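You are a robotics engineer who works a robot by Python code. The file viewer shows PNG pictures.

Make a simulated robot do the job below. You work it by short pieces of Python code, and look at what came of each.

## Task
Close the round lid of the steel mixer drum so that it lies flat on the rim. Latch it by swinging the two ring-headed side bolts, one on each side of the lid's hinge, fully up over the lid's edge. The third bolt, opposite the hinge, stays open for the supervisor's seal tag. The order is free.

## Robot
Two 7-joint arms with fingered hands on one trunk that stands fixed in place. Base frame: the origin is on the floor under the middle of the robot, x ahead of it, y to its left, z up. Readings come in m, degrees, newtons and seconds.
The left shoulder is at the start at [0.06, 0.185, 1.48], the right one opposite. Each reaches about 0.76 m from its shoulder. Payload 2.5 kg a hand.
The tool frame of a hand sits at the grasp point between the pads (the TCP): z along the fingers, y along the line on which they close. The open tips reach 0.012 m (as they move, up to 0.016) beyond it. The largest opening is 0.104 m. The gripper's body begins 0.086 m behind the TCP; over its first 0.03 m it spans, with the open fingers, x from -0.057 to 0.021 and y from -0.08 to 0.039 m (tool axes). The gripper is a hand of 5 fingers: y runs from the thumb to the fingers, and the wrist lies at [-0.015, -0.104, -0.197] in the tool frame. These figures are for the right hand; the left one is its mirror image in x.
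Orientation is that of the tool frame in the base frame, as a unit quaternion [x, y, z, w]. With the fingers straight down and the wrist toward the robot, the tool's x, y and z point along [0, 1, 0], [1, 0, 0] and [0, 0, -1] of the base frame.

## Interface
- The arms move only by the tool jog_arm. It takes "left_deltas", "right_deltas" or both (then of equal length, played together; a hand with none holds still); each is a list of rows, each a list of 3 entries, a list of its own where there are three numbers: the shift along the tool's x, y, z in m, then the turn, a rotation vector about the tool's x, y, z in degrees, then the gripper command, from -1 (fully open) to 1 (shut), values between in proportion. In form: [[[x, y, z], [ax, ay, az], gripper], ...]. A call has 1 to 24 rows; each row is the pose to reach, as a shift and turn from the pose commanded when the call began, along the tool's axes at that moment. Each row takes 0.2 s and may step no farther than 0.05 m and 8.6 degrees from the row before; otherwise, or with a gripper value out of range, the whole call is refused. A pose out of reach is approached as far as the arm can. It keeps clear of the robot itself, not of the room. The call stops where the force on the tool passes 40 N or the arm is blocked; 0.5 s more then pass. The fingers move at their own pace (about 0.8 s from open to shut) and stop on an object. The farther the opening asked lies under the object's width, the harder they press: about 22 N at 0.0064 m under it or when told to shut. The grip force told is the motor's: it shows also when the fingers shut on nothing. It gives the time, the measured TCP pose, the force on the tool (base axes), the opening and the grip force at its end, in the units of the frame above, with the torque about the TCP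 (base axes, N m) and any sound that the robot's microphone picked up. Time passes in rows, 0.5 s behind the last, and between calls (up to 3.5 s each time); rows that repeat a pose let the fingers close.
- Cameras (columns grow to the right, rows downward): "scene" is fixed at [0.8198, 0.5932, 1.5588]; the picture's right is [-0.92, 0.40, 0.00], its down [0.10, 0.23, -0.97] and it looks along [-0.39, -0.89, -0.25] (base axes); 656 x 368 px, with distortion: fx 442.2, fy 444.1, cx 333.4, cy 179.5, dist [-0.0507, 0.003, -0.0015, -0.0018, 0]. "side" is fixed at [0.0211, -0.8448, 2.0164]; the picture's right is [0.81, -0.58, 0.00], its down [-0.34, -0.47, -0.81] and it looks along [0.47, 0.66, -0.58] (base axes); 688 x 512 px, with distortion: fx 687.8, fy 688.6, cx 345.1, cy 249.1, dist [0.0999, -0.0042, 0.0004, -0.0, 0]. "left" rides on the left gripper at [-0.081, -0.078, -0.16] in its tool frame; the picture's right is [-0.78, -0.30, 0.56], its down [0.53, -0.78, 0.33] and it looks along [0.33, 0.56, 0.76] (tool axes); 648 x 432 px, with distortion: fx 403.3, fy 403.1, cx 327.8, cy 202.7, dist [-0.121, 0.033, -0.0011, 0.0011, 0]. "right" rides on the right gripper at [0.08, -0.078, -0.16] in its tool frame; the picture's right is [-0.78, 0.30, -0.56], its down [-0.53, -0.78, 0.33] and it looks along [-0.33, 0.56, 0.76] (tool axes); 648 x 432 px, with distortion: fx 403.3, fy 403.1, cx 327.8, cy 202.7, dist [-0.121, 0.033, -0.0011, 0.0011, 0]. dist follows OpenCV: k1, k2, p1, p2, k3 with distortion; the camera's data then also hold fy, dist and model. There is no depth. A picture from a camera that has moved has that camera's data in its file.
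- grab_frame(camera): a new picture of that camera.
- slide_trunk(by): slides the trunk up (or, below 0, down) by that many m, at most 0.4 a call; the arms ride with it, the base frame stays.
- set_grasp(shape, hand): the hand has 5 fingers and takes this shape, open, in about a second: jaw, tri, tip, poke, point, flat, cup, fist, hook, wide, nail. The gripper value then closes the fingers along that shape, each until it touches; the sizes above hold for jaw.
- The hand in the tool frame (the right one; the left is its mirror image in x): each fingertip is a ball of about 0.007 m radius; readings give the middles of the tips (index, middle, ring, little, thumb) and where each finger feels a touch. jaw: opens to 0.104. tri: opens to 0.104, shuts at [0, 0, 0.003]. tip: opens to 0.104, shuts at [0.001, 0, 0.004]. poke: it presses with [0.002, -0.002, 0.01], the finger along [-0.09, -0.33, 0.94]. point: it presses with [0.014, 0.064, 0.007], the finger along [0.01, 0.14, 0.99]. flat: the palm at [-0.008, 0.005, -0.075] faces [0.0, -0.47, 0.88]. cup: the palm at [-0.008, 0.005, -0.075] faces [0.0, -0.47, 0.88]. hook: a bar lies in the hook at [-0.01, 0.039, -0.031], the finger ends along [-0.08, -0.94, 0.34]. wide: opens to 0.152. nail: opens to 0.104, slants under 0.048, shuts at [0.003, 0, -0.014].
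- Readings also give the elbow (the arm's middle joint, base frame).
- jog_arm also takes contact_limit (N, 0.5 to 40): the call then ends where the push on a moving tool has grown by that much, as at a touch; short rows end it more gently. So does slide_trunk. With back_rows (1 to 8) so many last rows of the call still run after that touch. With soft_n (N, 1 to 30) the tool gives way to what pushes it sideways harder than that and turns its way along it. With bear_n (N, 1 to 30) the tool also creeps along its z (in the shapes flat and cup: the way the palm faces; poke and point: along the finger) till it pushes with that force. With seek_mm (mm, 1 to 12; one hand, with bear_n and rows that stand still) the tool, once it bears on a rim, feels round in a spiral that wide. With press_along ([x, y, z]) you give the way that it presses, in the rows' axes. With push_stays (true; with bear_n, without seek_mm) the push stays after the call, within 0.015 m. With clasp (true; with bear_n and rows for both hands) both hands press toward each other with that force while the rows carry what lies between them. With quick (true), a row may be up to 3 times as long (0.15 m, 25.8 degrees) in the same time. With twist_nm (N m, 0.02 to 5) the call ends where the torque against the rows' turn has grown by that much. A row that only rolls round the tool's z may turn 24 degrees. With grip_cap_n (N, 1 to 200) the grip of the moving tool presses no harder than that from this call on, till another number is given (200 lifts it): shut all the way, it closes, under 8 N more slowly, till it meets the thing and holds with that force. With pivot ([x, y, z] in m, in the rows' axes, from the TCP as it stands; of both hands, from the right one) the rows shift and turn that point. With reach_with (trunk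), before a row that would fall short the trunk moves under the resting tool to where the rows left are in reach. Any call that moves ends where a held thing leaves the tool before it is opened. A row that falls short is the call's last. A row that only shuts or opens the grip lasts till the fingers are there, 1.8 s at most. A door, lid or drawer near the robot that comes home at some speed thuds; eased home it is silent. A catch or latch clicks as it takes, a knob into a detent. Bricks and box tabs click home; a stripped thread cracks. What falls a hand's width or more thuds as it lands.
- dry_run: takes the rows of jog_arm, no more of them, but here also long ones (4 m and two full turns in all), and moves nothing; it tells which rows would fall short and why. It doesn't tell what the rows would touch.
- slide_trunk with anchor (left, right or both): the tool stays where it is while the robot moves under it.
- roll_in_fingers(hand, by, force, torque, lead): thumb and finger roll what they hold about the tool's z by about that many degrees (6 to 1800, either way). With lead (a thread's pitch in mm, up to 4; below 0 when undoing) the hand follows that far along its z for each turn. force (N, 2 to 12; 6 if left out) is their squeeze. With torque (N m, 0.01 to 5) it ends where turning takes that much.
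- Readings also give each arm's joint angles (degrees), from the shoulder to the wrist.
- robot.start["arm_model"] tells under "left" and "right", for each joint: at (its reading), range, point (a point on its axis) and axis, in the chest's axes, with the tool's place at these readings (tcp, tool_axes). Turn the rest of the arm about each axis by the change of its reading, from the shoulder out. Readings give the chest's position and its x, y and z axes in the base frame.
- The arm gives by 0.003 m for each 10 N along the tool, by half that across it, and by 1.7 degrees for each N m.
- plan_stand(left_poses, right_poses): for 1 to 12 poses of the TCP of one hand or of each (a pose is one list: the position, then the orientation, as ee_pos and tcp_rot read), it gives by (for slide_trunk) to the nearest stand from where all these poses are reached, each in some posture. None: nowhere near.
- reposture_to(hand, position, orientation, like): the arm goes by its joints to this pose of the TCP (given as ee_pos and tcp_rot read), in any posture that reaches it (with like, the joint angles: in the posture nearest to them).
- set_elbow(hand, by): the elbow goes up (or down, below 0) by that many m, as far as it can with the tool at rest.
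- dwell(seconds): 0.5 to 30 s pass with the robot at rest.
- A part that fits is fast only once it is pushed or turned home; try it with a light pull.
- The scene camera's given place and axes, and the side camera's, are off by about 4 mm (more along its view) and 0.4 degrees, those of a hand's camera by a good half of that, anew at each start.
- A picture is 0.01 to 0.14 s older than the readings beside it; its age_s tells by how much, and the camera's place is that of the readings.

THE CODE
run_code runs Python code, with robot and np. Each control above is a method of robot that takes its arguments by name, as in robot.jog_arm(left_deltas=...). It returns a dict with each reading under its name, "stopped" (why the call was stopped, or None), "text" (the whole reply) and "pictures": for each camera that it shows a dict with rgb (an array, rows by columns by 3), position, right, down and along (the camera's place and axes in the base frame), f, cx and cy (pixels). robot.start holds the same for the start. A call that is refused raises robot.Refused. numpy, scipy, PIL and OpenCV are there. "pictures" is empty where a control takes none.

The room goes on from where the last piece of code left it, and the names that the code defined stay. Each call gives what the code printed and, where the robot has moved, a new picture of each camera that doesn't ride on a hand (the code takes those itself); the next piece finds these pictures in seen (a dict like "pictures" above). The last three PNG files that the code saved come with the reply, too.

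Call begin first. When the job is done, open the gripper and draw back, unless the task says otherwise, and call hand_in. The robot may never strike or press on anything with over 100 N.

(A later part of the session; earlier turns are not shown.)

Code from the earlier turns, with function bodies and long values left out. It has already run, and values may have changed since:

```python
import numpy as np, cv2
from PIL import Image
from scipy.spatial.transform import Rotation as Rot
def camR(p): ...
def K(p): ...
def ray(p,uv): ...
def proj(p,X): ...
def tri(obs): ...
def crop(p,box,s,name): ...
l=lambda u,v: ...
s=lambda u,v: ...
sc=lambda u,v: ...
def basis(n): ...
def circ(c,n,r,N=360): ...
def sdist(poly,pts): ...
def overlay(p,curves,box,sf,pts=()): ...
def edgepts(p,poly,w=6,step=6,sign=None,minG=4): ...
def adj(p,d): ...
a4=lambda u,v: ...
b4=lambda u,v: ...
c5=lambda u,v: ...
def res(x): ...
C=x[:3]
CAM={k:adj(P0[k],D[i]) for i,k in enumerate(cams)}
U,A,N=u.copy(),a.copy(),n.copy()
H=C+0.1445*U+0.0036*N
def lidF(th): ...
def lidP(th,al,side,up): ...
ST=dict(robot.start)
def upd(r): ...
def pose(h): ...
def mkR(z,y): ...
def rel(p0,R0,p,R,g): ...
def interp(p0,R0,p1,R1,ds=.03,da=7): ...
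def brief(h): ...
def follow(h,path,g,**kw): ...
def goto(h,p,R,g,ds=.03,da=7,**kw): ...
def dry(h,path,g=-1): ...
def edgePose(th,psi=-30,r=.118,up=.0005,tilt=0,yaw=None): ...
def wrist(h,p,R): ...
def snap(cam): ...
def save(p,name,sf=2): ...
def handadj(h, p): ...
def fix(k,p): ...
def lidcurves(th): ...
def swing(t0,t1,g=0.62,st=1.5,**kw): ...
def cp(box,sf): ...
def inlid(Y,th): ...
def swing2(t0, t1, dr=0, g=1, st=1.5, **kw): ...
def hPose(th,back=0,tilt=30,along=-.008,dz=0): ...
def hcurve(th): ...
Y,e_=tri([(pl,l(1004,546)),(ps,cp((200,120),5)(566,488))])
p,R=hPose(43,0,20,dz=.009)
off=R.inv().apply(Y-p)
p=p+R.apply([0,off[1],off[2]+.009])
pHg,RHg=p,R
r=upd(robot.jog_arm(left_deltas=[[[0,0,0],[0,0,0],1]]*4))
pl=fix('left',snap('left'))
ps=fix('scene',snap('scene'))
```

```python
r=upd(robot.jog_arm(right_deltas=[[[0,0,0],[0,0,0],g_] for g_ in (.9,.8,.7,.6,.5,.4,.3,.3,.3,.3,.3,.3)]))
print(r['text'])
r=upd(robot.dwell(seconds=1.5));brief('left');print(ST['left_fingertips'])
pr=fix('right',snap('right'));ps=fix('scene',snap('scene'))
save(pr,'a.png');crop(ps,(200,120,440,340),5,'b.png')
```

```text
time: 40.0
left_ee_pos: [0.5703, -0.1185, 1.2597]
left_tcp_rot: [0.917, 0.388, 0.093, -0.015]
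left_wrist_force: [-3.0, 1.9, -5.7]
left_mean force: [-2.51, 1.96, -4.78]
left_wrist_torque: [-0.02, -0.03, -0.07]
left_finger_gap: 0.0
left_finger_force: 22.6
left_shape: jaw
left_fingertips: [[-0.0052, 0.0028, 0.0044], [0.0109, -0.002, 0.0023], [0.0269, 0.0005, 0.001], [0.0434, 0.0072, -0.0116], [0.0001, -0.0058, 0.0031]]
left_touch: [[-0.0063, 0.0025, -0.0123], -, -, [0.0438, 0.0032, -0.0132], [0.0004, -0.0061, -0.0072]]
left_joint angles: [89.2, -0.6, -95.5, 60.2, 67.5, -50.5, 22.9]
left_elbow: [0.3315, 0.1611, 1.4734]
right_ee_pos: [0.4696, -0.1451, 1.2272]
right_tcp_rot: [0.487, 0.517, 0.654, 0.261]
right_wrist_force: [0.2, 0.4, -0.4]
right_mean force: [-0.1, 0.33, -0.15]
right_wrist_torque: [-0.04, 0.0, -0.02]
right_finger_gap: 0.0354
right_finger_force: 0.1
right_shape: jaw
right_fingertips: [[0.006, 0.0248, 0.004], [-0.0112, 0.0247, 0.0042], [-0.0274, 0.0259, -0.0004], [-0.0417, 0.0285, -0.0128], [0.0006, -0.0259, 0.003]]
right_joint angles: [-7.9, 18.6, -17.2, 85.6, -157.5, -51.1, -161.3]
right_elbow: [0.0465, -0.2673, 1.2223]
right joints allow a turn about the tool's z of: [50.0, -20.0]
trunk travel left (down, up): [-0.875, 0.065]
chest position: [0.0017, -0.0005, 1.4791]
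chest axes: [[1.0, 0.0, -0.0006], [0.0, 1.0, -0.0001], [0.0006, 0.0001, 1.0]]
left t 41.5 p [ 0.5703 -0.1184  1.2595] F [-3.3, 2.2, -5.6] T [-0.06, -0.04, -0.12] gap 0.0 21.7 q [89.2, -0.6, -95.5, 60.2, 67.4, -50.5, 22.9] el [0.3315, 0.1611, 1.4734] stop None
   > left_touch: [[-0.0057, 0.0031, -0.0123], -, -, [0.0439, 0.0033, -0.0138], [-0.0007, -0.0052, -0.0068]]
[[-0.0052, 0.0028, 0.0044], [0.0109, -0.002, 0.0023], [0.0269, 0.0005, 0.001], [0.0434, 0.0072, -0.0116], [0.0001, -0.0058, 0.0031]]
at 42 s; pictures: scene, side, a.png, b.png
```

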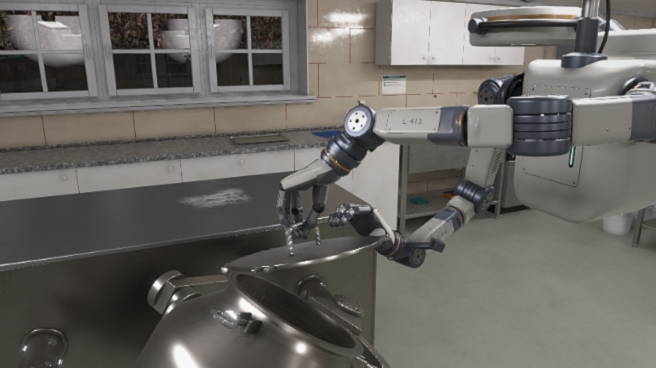

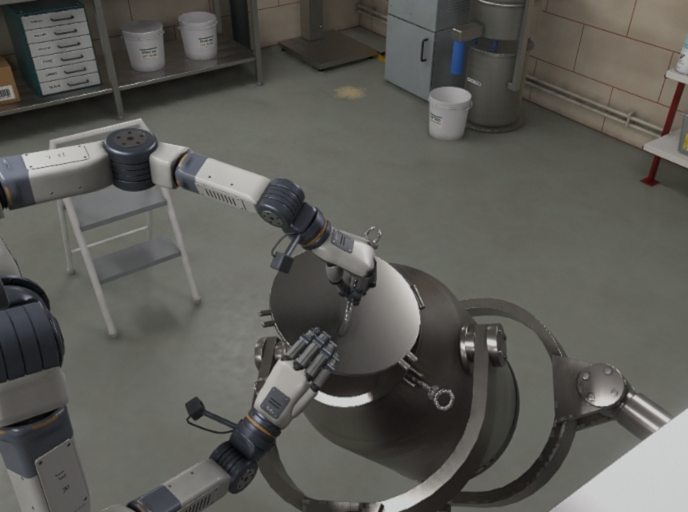

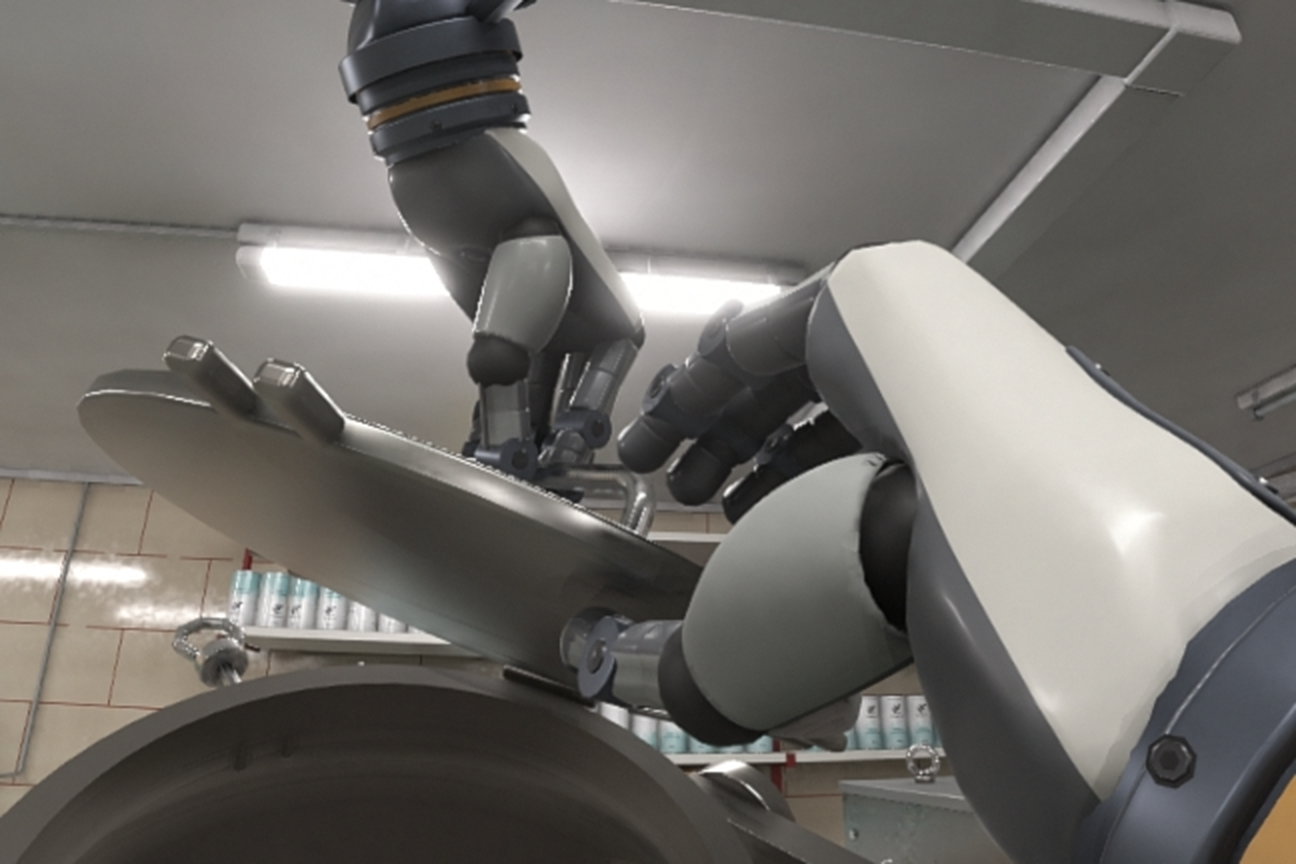

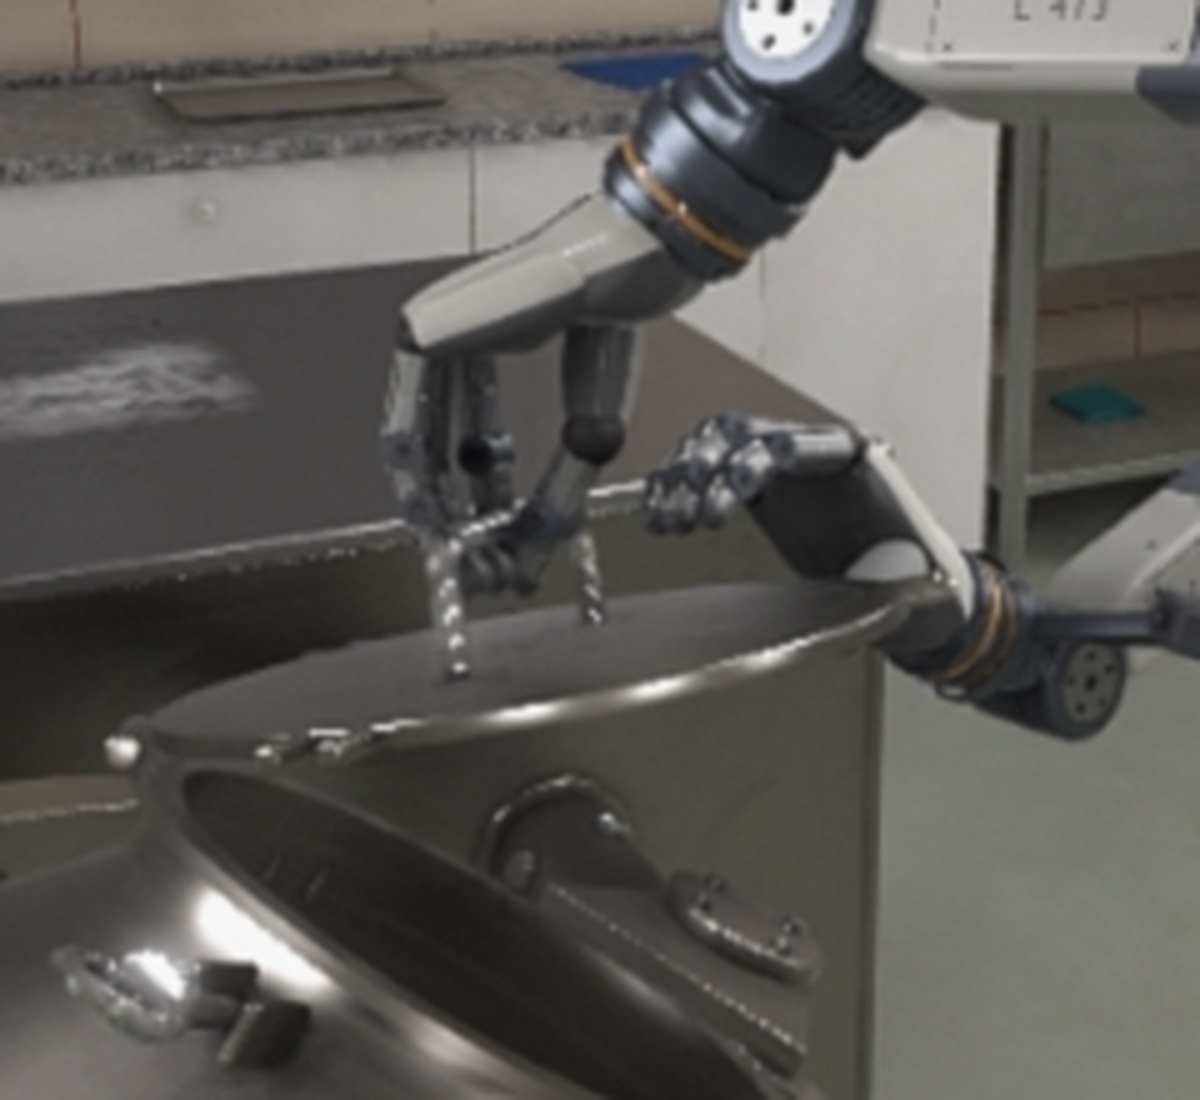

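```python
p,R=pose('right')
path=interp(p,R,p+R.apply([0,0,-.06]),R,.012)+interp(p+R.apply([0,0,-.06]),R,p+R.apply([0,0,-.06])+[-.01,-.09,.03],R,.02)
dry('right',path,0.2)
follow('right',path,0.2)
def turnL(d,st=1.2,**kw):
    p0,R0=pose('left');k=int(np.ceil(abs(d)/st))
    path=[(H+Rot.from_rotvec(A*np.radians(t)).apply(p0-H),Rot.from_rotvec(A*np.radians(t))*R0) for t in np.linspace(0,d,k+1)[1:]]
    follow('left',path,1,**kw)
    q=np.array([U,A,N])@(pose('left')[0]-H);ang=np.degrees(np.arctan2(q[2],-q[0]));th=ang-ang0+40.5
    e,m=lidF(th);f_=np.array(ST['left_wrist_force']);print('th',th,'F e,m,a',f_@e,f_@m,f_@A);return th
q=np.array([U,A,N])@(pose('left')[0]-H);ang0=np.degrees(np.arctan2(q[2],-q[0]));print(ang0)
turnL(-14,contact_limit=15)
if not ST['stopped']: turnL(-14,contact_limit=15)
pr=fix('right',snap('right'));save(pr,'a.png')
```

```text
every row is in reach
right fingertips at the last pose, as now bent (base frame): [[0.412, -0.268, 1.291], [0.419, -0.282, 1.284], [0.421, -0.298, 1.279], [0.416, -0.316, 1.275], [0.406, -0.256, 1.241]]
right t 43.9 p [ 0.4072 -0.2654  1.266 ] F [-0.4, 1.0, 0.5] T [0.03, 0.02, 0.02] gap 0.0407 0.1 q [-25.2, 35.8, -3.2, 96.1, -149.4, -56.9, -150.4] el [-0.0131, -0.3424, 1.2736] stop None
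   > left_touch: [[-0.0061, 0.0017, -0.0122], -, -, [0.0445, 0.0029, -0.0135], [0.0002, -0.0068, -0.0078]]
55.2402640519327
left t 46.8 p [ 0.5656 -0.1047  1.2273] F [-2.4, 3.0, -4.5] T [-0.02, -0.1, -0.09] gap 0.0 22.3 q [82.7, 9.6, -99.2, 78.1, 37.6, -41.3, 42.2] el [0.3254, 0.2139, 1.4409] stop None
   > left_touch: [[-0.0062, 0.0018, -0.0134], -, -, [0.0438, 0.0012, -0.0142], [0.0008, -0.0061, -0.0068]]
th 26.890821500962332 F e,m,a 3.6269012045392603 -4.618267676820482 0.726079415592268
left t 49.7 p [ 0.568  -0.0937  1.1938] F [-2.1, 2.8, -3.7] T [-0.03, -0.1, -0.13] gap 0.0 21.8 q [68.4, 15.8, -95.2, 82.0, 1.7, -34.3, 54.9] el [0.3075, 0.2419, 1.3845] stop None
   > left_touch: [[-0.0073, 0.0007, -0.0129], -, -, [0.0446, 0.0021, -0.014], [-0.0007, -0.006, -0.0074]]
th 13.13826701829499 F e,m,a 4.0346377425140085 -2.9855826140668773 0.8648668922227627
at 50 s; pictures: scene, side, a.png
```

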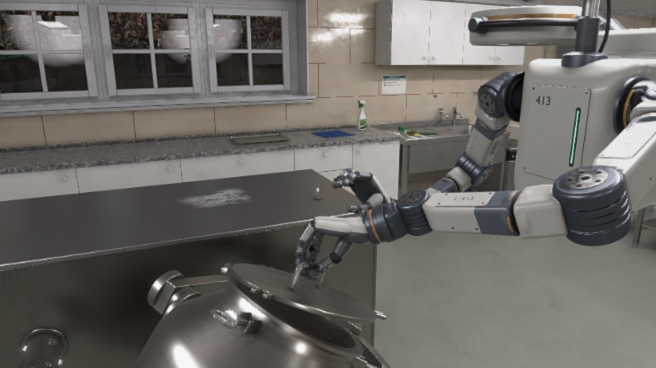

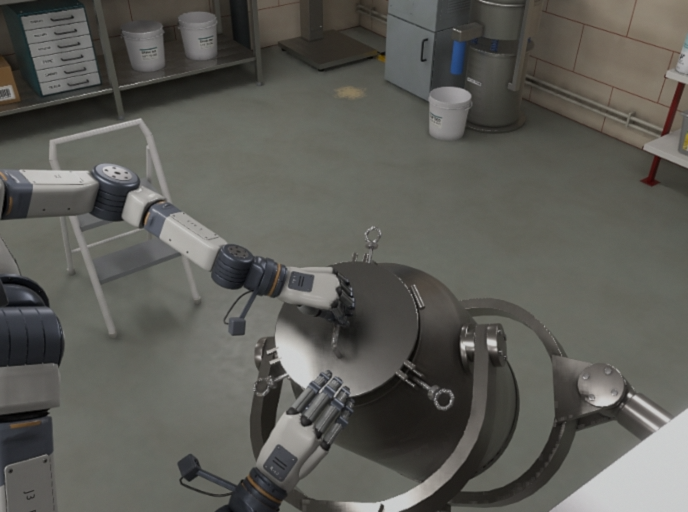

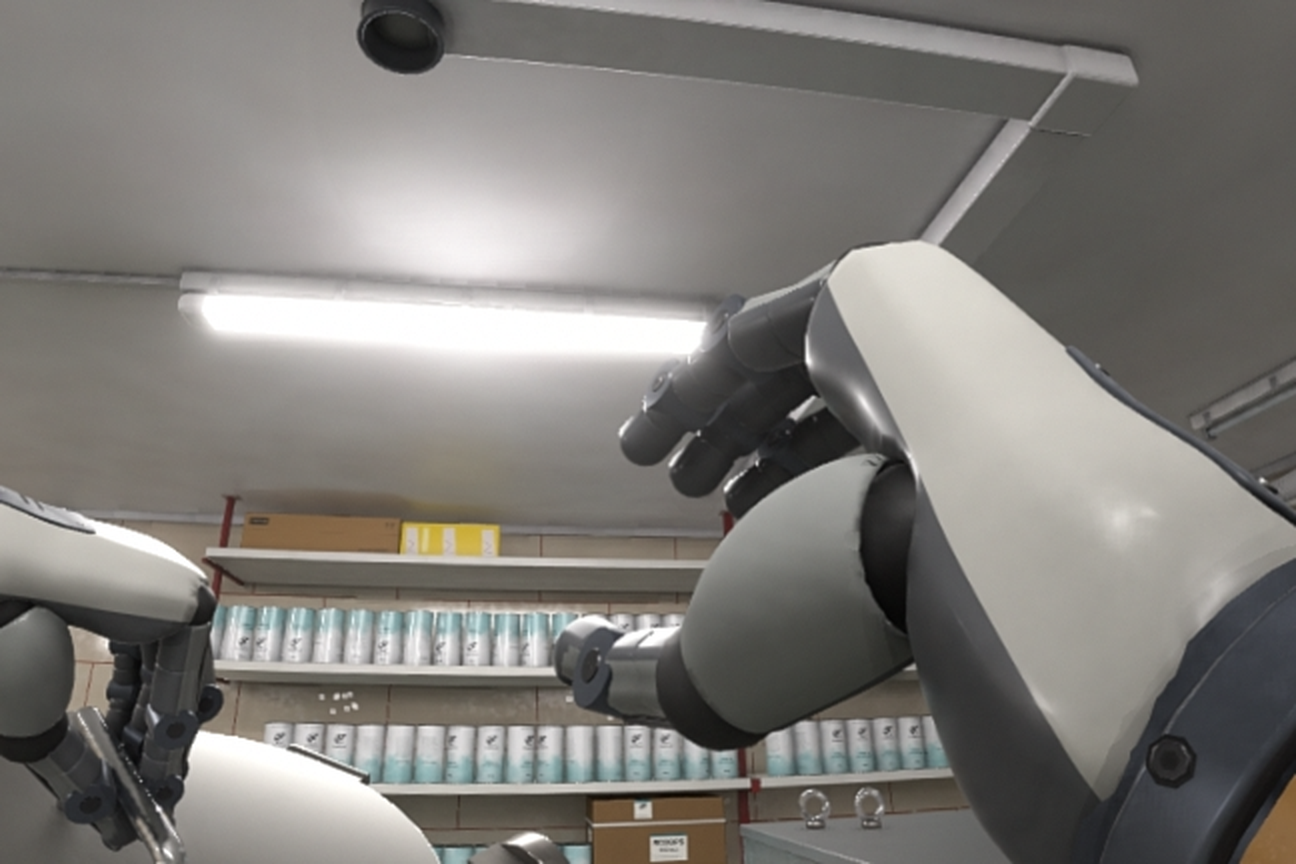

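```python
th=turnL(-9,st=.7,contact_limit=6)
for i in range(5):
    th=turnL(-2,st=.35,contact_limit=6)
    if ST['stopped'] or np.array(ST['left_wrist_force'])@N>1.5: break
ps=fix('scene',snap('scene'));crop(ps,(190,200,430,368),5,'b.png')
save(snap('left'),'a.png')
```

```text
left t 52.8 p [ 0.5728 -0.0897  1.1721] F [-0.2, 1.8, -4.1] T [0.0, -0.11, -0.06] gap 0.0 22.2 q [55.9, 17.0, -86.6, 77.8, -23.6, -26.7, 61.3] el [0.2791, 0.2465, 1.3377] stop None
   > left_touch: [[-0.0063, 0.0004, -0.0128], -, -, [0.0425, 0.0013, -0.0135], [-0.0001, -0.0072, -0.0081]]
th 4.358461103601854 F e,m,a 2.7003366475153583 -3.5575073481077117 0.3772578140279475
left t 54.4 p [ 0.5761 -0.0887  1.1662] F [1.9, 2.1, -2.6] T [-0.04, -0.15, -0.09] gap 0.0 21.9 q [53.0, 16.7, -83.9, 76.2, -29.7, -24.3, 63.2] el [0.2732, 0.2445, 1.324] stop None
   > left_touch: [[-0.009, 0.0015, -0.0132], -, -, [0.0426, 0.0015, -0.0135], [-0.0008, -0.0067, -0.0079]]
th 1.7312173896926737 F e,m,a 0.6199056810780748 -3.396055253569764 1.6919000151511125
left t 56.1 p [ 0.5752 -0.0869  1.1662] F [1.6, 1.4, 0.1] T [0.1, 0.05, -0.16] gap 0.0 21.8 q [51.5, 16.9, -82.7, 75.4, -36.4, -22.5, 67.1] el [0.2679, 0.2424, 1.3167] stop None
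   > left_touch: [[-0.0059, 0.0012, -0.0132], -, -, [0.0429, 0.0026, -0.0141], [-0.0005, -0.0051, -0.0039]]
th 1.7184383583962983 F e,m,a -0.7336208411948336 -0.9401342059356111 1.7629373602582714
left t 57.8 p [ 0.5792 -0.0884  1.1618] F [3.1, -1.5, 2.2] T [0.16, 0.04, -0.13] gap 0.0 22.1 q [48.4, 15.9, -79.0, 73.2, -43.7, -20.0, 69.4] el [0.2636, 0.2389, 1.3059] stop None
   > left_touch: [[-0.0074, 0.0036, -0.018], -, -, [0.0444, 0.0033, -0.0187], [-0.001, -0.0064, -0.0185]]
th -0.3170958859805282 F e,m,a -4.082665278054864 0.06923811790432918 0.16446978565763112
left t 59.5 p [ 0.5809 -0.0887  1.1572] F [3.1, -4.6, 5.0] T [0.13, 0.15, -0.02] gap 0.0 21.5 q [43.8, 14.3, -72.8, 70.5, -55.2, -15.9, 73.7] el [0.2484, 0.2361, 1.2937] stop None
   > left_touch: [[-0.0077, 0.0065, -0.0236], -, -, [0.0458, 0.0061, -0.0217], -]
th -2.210420860515491 F e,m,a -6.849834332691286 2.3388519611398446 -1.8383528275486303
at 60 s; pictures: scene, side, b.png, a.png
```

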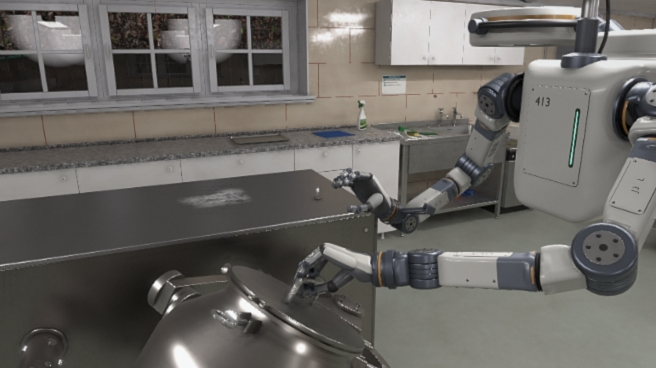

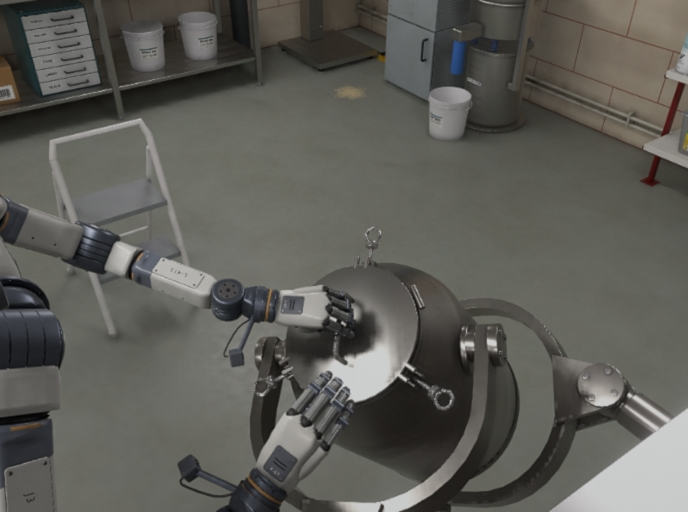

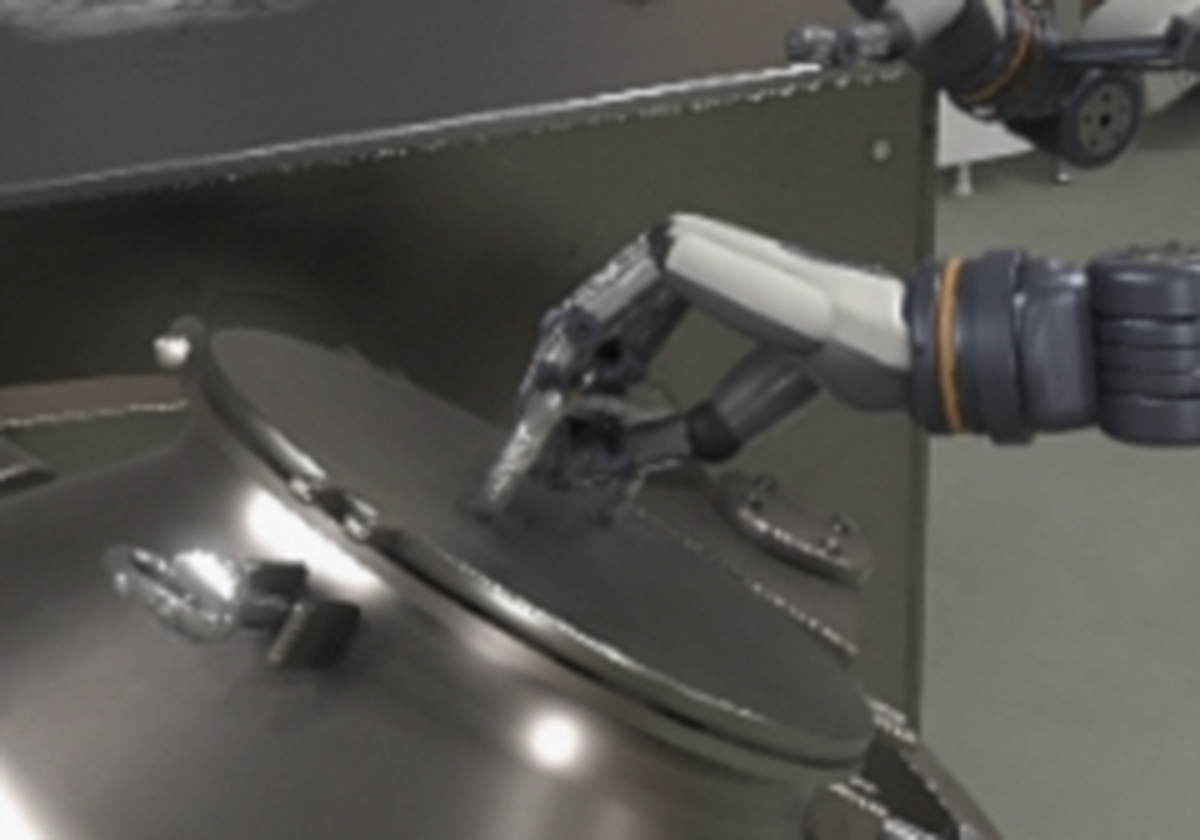

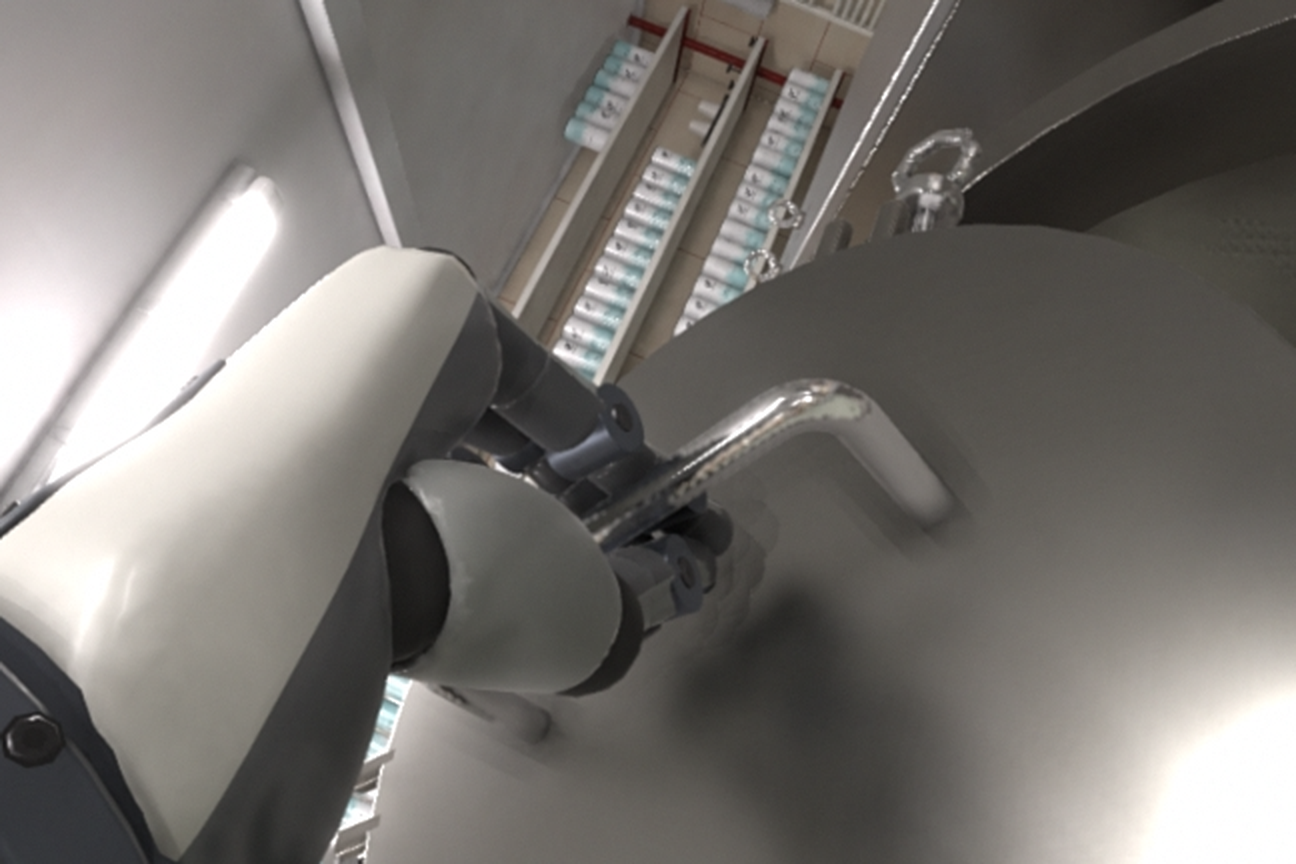

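```python
p,R=pose('left')
p1=p+R.apply([0,0,-.007])
follow('left',[(p+R.apply([0,0,-.003]),R),(p1,R)],1)
follow('left',[(p1,R)]*5,-.1)
print(ST['left_fingertips'])
goto('left',p1+R.apply([0,0,-.04])+.06*N,R,-.1,ds=.012,contact_limit=6)
ps=fix('scene',snap('scene'));pd=fix('side',snap('side'))
Image.fromarray(overlay(ps,lidcurves(0),(190,200,430,368),5)).save('a.png')
Image.fromarray(overlay(pd,lidcurves(0),(240,210,480,430),5)).save('b.png')
```

```text
left t 60.2 p [ 0.5777 -0.0883  1.1591] F [9.7, -6.4, 0.0] T [0.15, 0.22, -0.09] gap 0.0 21.9 q [44.5, 15.5, -74.3, 72.5, -52.0, -17.4, 72.0] el [0.2498, 0.238, 1.2924] stop None
   > left_touch: [[-0.0076, 0.0063, -0.0197], -, -, [0.0454, 0.0059, -0.0193], [-0.0009, -0.004, -0.0203]]
left t 62.4 p [ 0.5704 -0.0828  1.1627] F [0.3, -0.4, -0.1] T [-0.02, 0.0, -0.02] gap 0.0576 0.0 q [44.2, 17.1, -74.7, 75.3, -51.2, -18.5, 71.2] el [0.2473, 0.2487, 1.2947] stop None
[[-0.0058, 0.036, 0.0038], [0.0115, 0.0352, 0.0037], [0.0273, 0.0364, -0.0006], [0.042, 0.038, -0.0117], [-0.0007, -0.0363, 0.0034]]
left t 66.6 p [ 0.51   -0.0835  1.2347] F [-0.9, 0.8, 0.6] T [0.01, -0.02, -0.01] gap 0.0576 0.1 q [53.2, 27.2, -84.9, 103.4, -27.2, -38.0, 55.9] el [0.2604, 0.2913, 1.335] stop None
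at 67 s; pictures: scene, side, a.png, b.png
```

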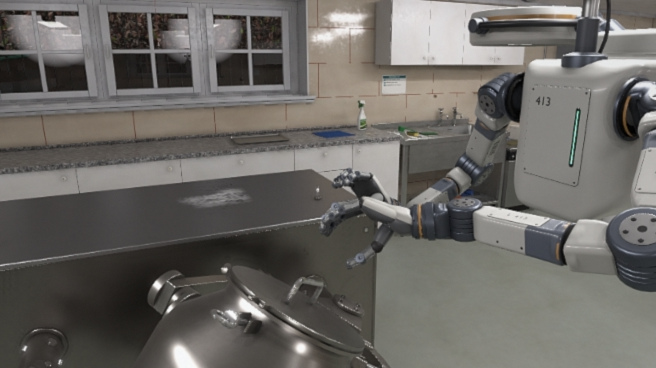

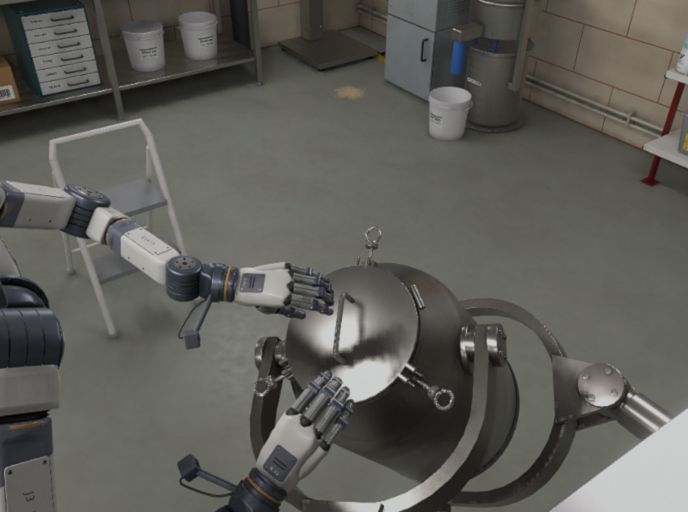

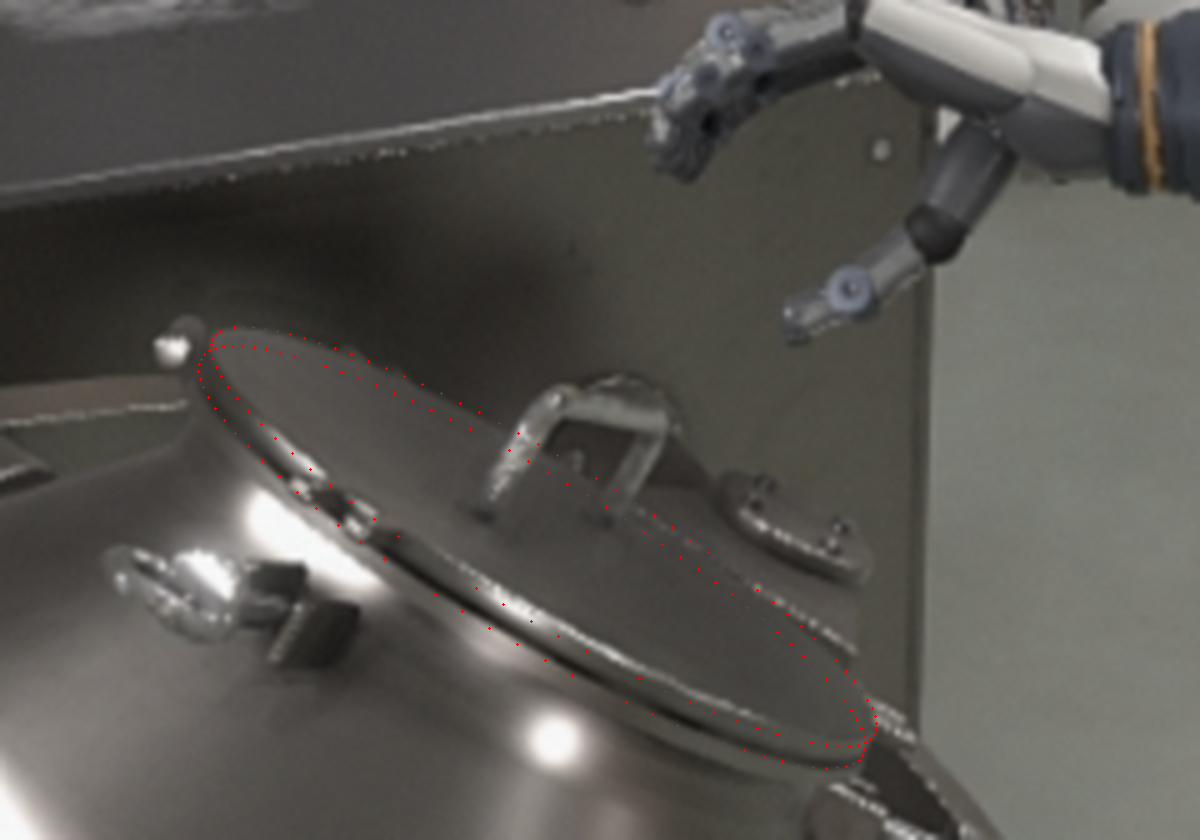

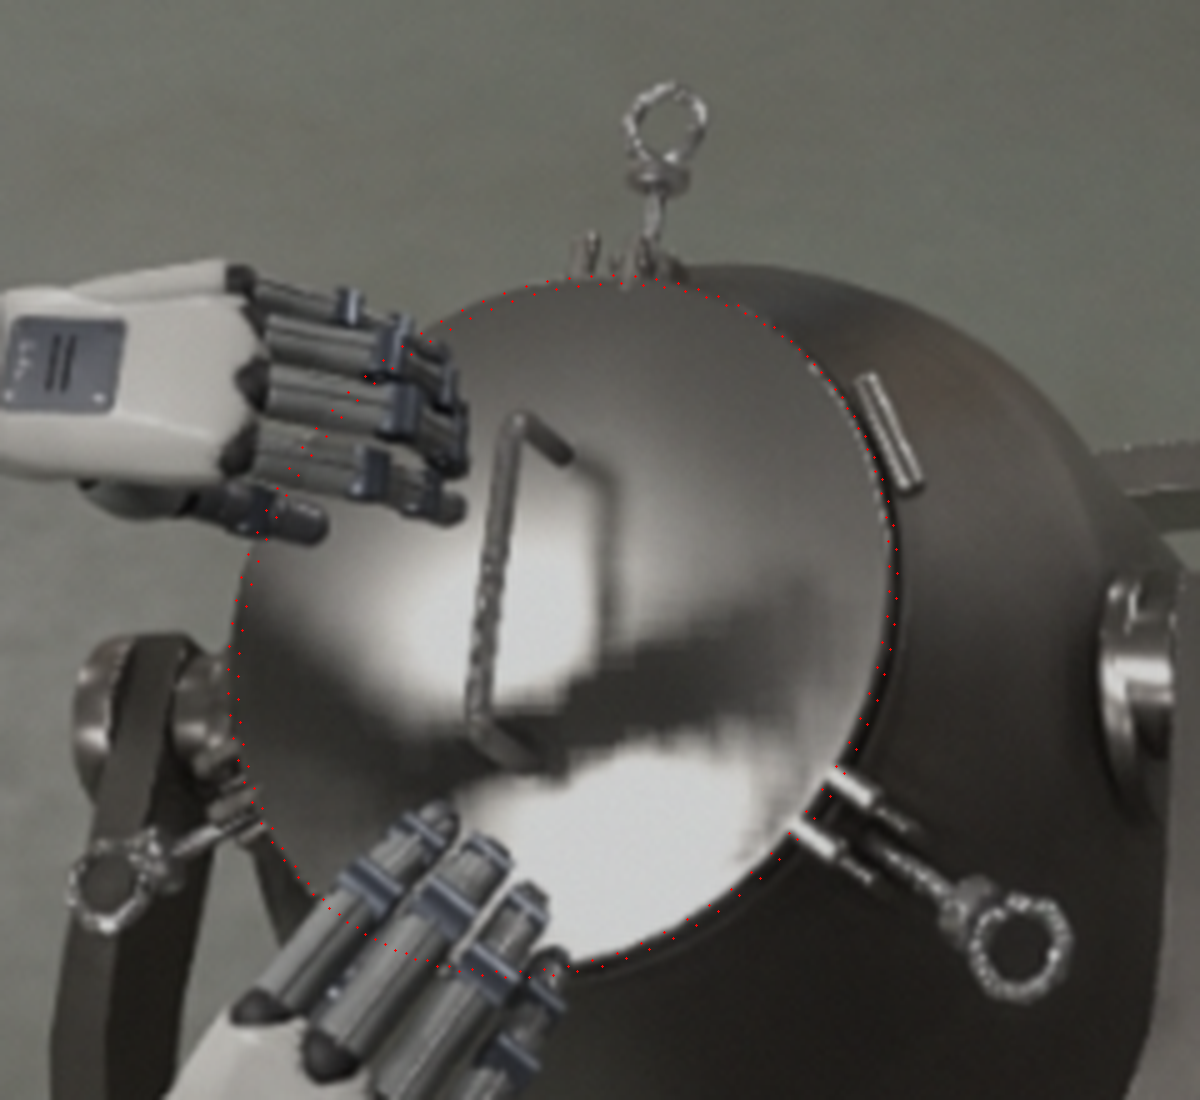

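```python
ims=[]
for sh in ('poke','point'):
    r=upd(robot.set_grasp(shape=sh,hand='left'));print(sh,ST['left_fingertips'],ST['left_finger_gap'],ST['stopped'])
    ps=fix('scene',snap('scene'));pd=fix('side',snap('side'));pl=fix('left',snap('left'))
    p,R=pose('left');tips=[p+R.apply(t) for t in ST['left_fingertips']]
    a_=overlay(ps,[],(300,170,460,290),4,pts=tips);b_=overlay(pd,[],(200,235,360,355),4,pts=tips);c_=cv2.resize(pl['rgb'],(720,480))
    ims.append(np.hstack([a_,b_,c_]))
Image.fromarray(np.vstack(ims)).save('a.png')
```

```text
poke [[-0.0019, 0.002, 0.0031], [0.0085, -0.004, -0.045], [0.0244, -0.0083, -0.0492], [0.039, -0.0091, -0.0561], [-0.0099, 0.0008, -0.0404]] 0.0 None
point [[-0.0138, 0.0627, -0.0005], [0.0101, -0.0076, -0.0525], [0.0247, -0.0109, -0.0573], [0.0378, -0.0106, -0.0606], [-0.0175, 0.0341, -0.0271]] 0.0 None
at 70 s; pictures: scene, side, a.png
```

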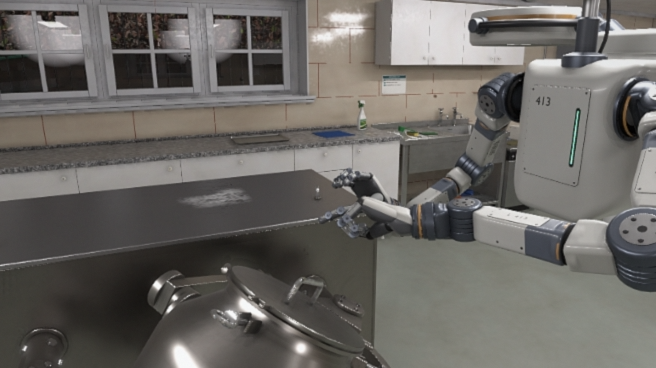

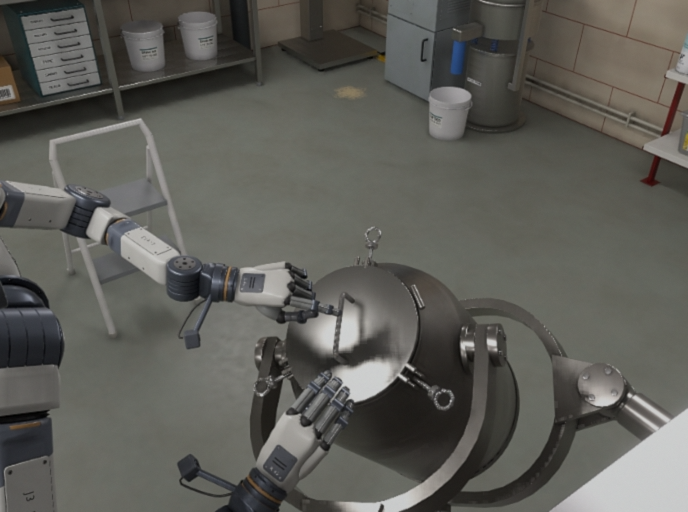

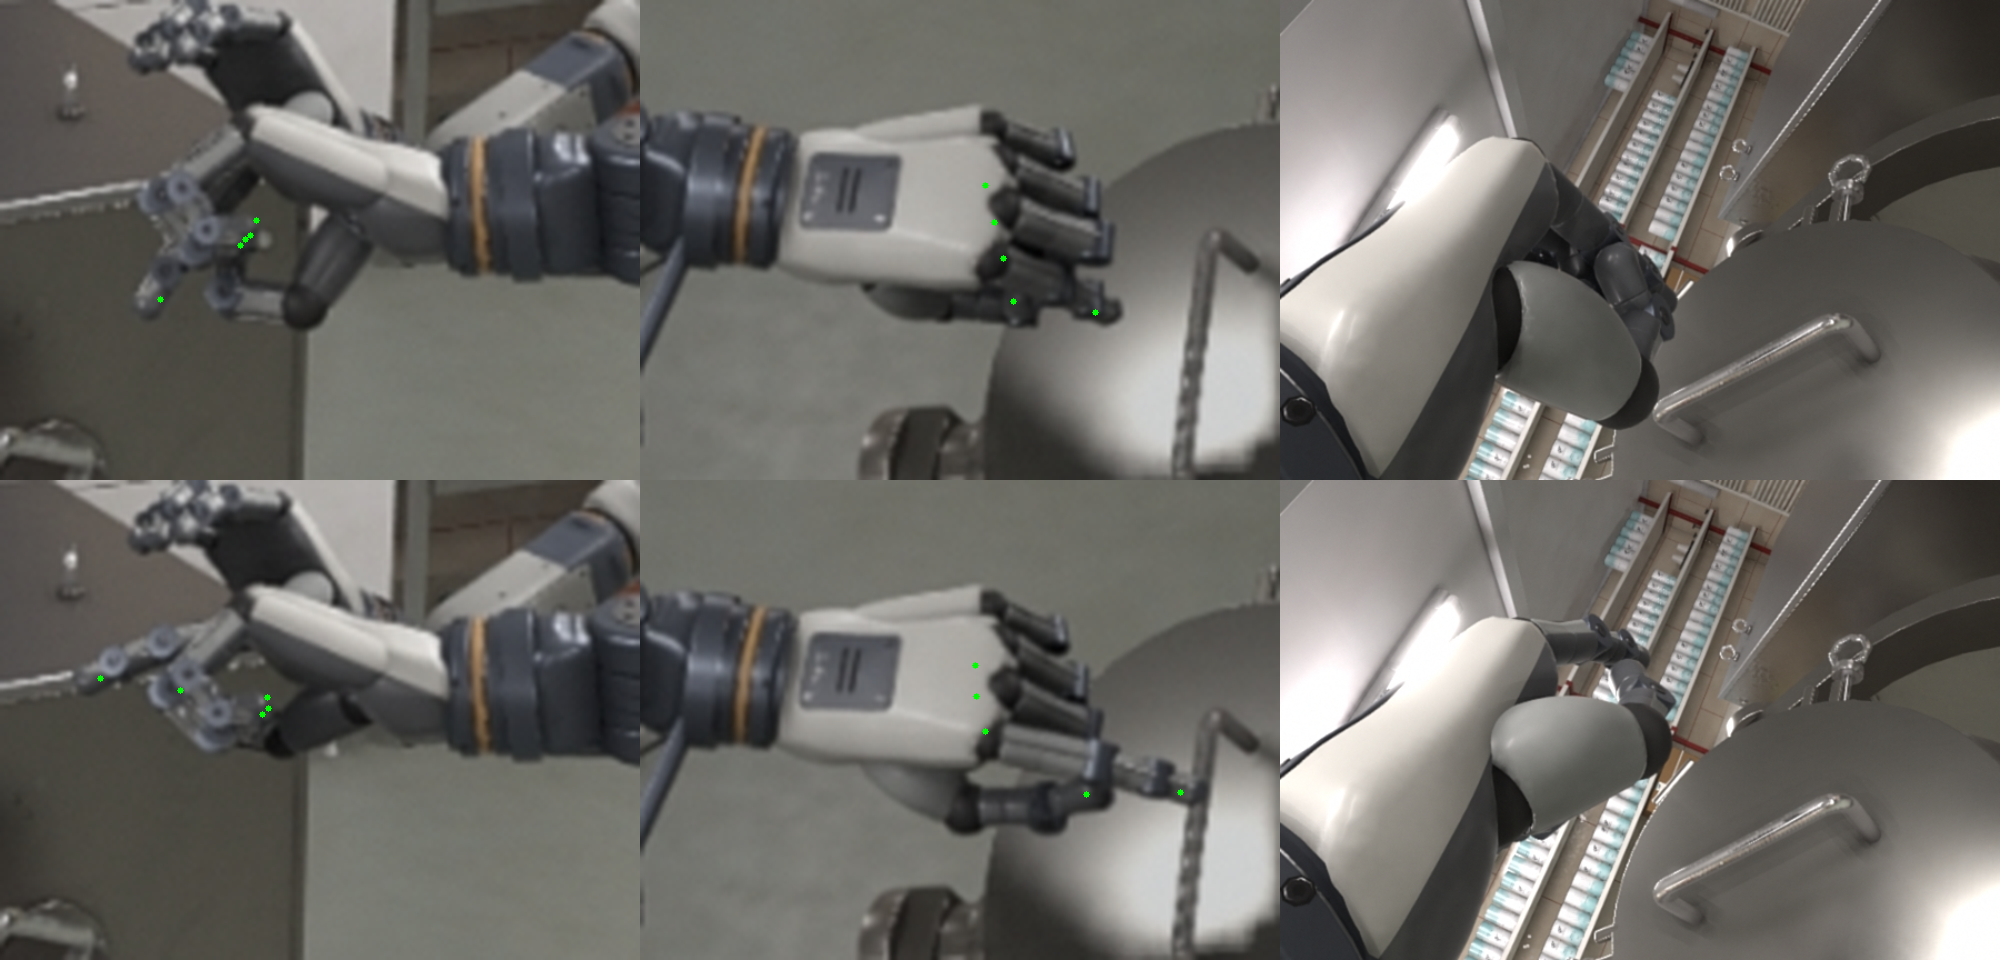

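```python
F=np.array([U,A,N])
def cyl(Y):
    q=F@(Y-C);return np.array([np.hypot(*q[:2]),np.degrees(np.arctan2(q[1],q[0])),q[2]])
for nm,obs in dict(tn=[('left',l(925,570)),('right',l(22,280)),('side',s(120,815))],
   tf=[('side',s(1080,780)),('scene',sc(150,1000))],
   yoke=[('right',l(385,575)),('side',(345,516))],
   pivL=[('left',a4(262,505)),('right',b4(552,135)),('scene',sc(600,1175))],
   pivR=[('left',a4(925,362)),('right',b4(893,668)),('side',c5(868,842))],
   colL=[('left',a4(152,468)),('right',b4(546,10)),('side',c5(658,175))],
   colR=[('left',a4(1020,290)),('right',b4(985,710)),('side',c5(968,908))],
   ).items():
    Y,e_=tri([(CAM[k],uv) for k,uv in obs]);print(nm,Y,cyl(Y),e_)
prof=[(.137,0),(.135,-.03),(.2,-.14),(.2,-.3)]
cs=[circ(C+z*N,N,r) for r,z in prof]
Image.fromarray(overlay(CAM['scene'],cs,(130,228,410,368),5)).save('a.png')
Image.fromarray(overlay(CAM['side'],cs,(230,210,560,512),4)).save('b.png')
Image.fromarray(overlay(CAM['right'],cs,(0,0,390,330),3)).save('c.png')
```

```text
tn [0.5121 0.1222 0.9737] [  0.2517 154.4454  -0.09  ] [array([-0.1,  3.2]), array([1.9, 0.6]), array([ 1.7, -1.1])]
tf [ 0.8193 -0.2559  1.1238] [  0.2573 -23.9352  -0.1178] [array([ 2.6, -1.8]), array([2.7, 1.3])]
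yoke [ 0.4519 -0.2726  0.9344] [   0.3107 -115.5592   -0.0556] [array([-1.6,  1.9]), array([ 2.3, -1.5])]
pivL [0.7075 0.0138 1.1838] [ 0.1463 60.4765 -0.0254] [array([0.2, 1.2]), array([-0.7,  0.2]), array([-1.8, -1.1])]
pivR [ 0.6352 -0.2207  1.1143] [  0.1486 -59.179   -0.021 ] [array([0.8, 1.6]), array([ 0.2, -0.1]), array([ 0.9, -0.8])]
colL [0.7373 0.0406 1.2098] [ 0.1941 59.9037 -0.0239] [array([-0.1,  0.2]), array([ 0.4, -0.1]), array([-0.2,  0.1])]
colR [ 0.6421 -0.2646  1.1141] [  0.193  -59.1702  -0.0217] [array([ 0.5, -0.5]), array([-0.9,  0.3]), array([ 0.5, -0.4])]
at 70 s; pictures: a.png, b.png, c.png
```

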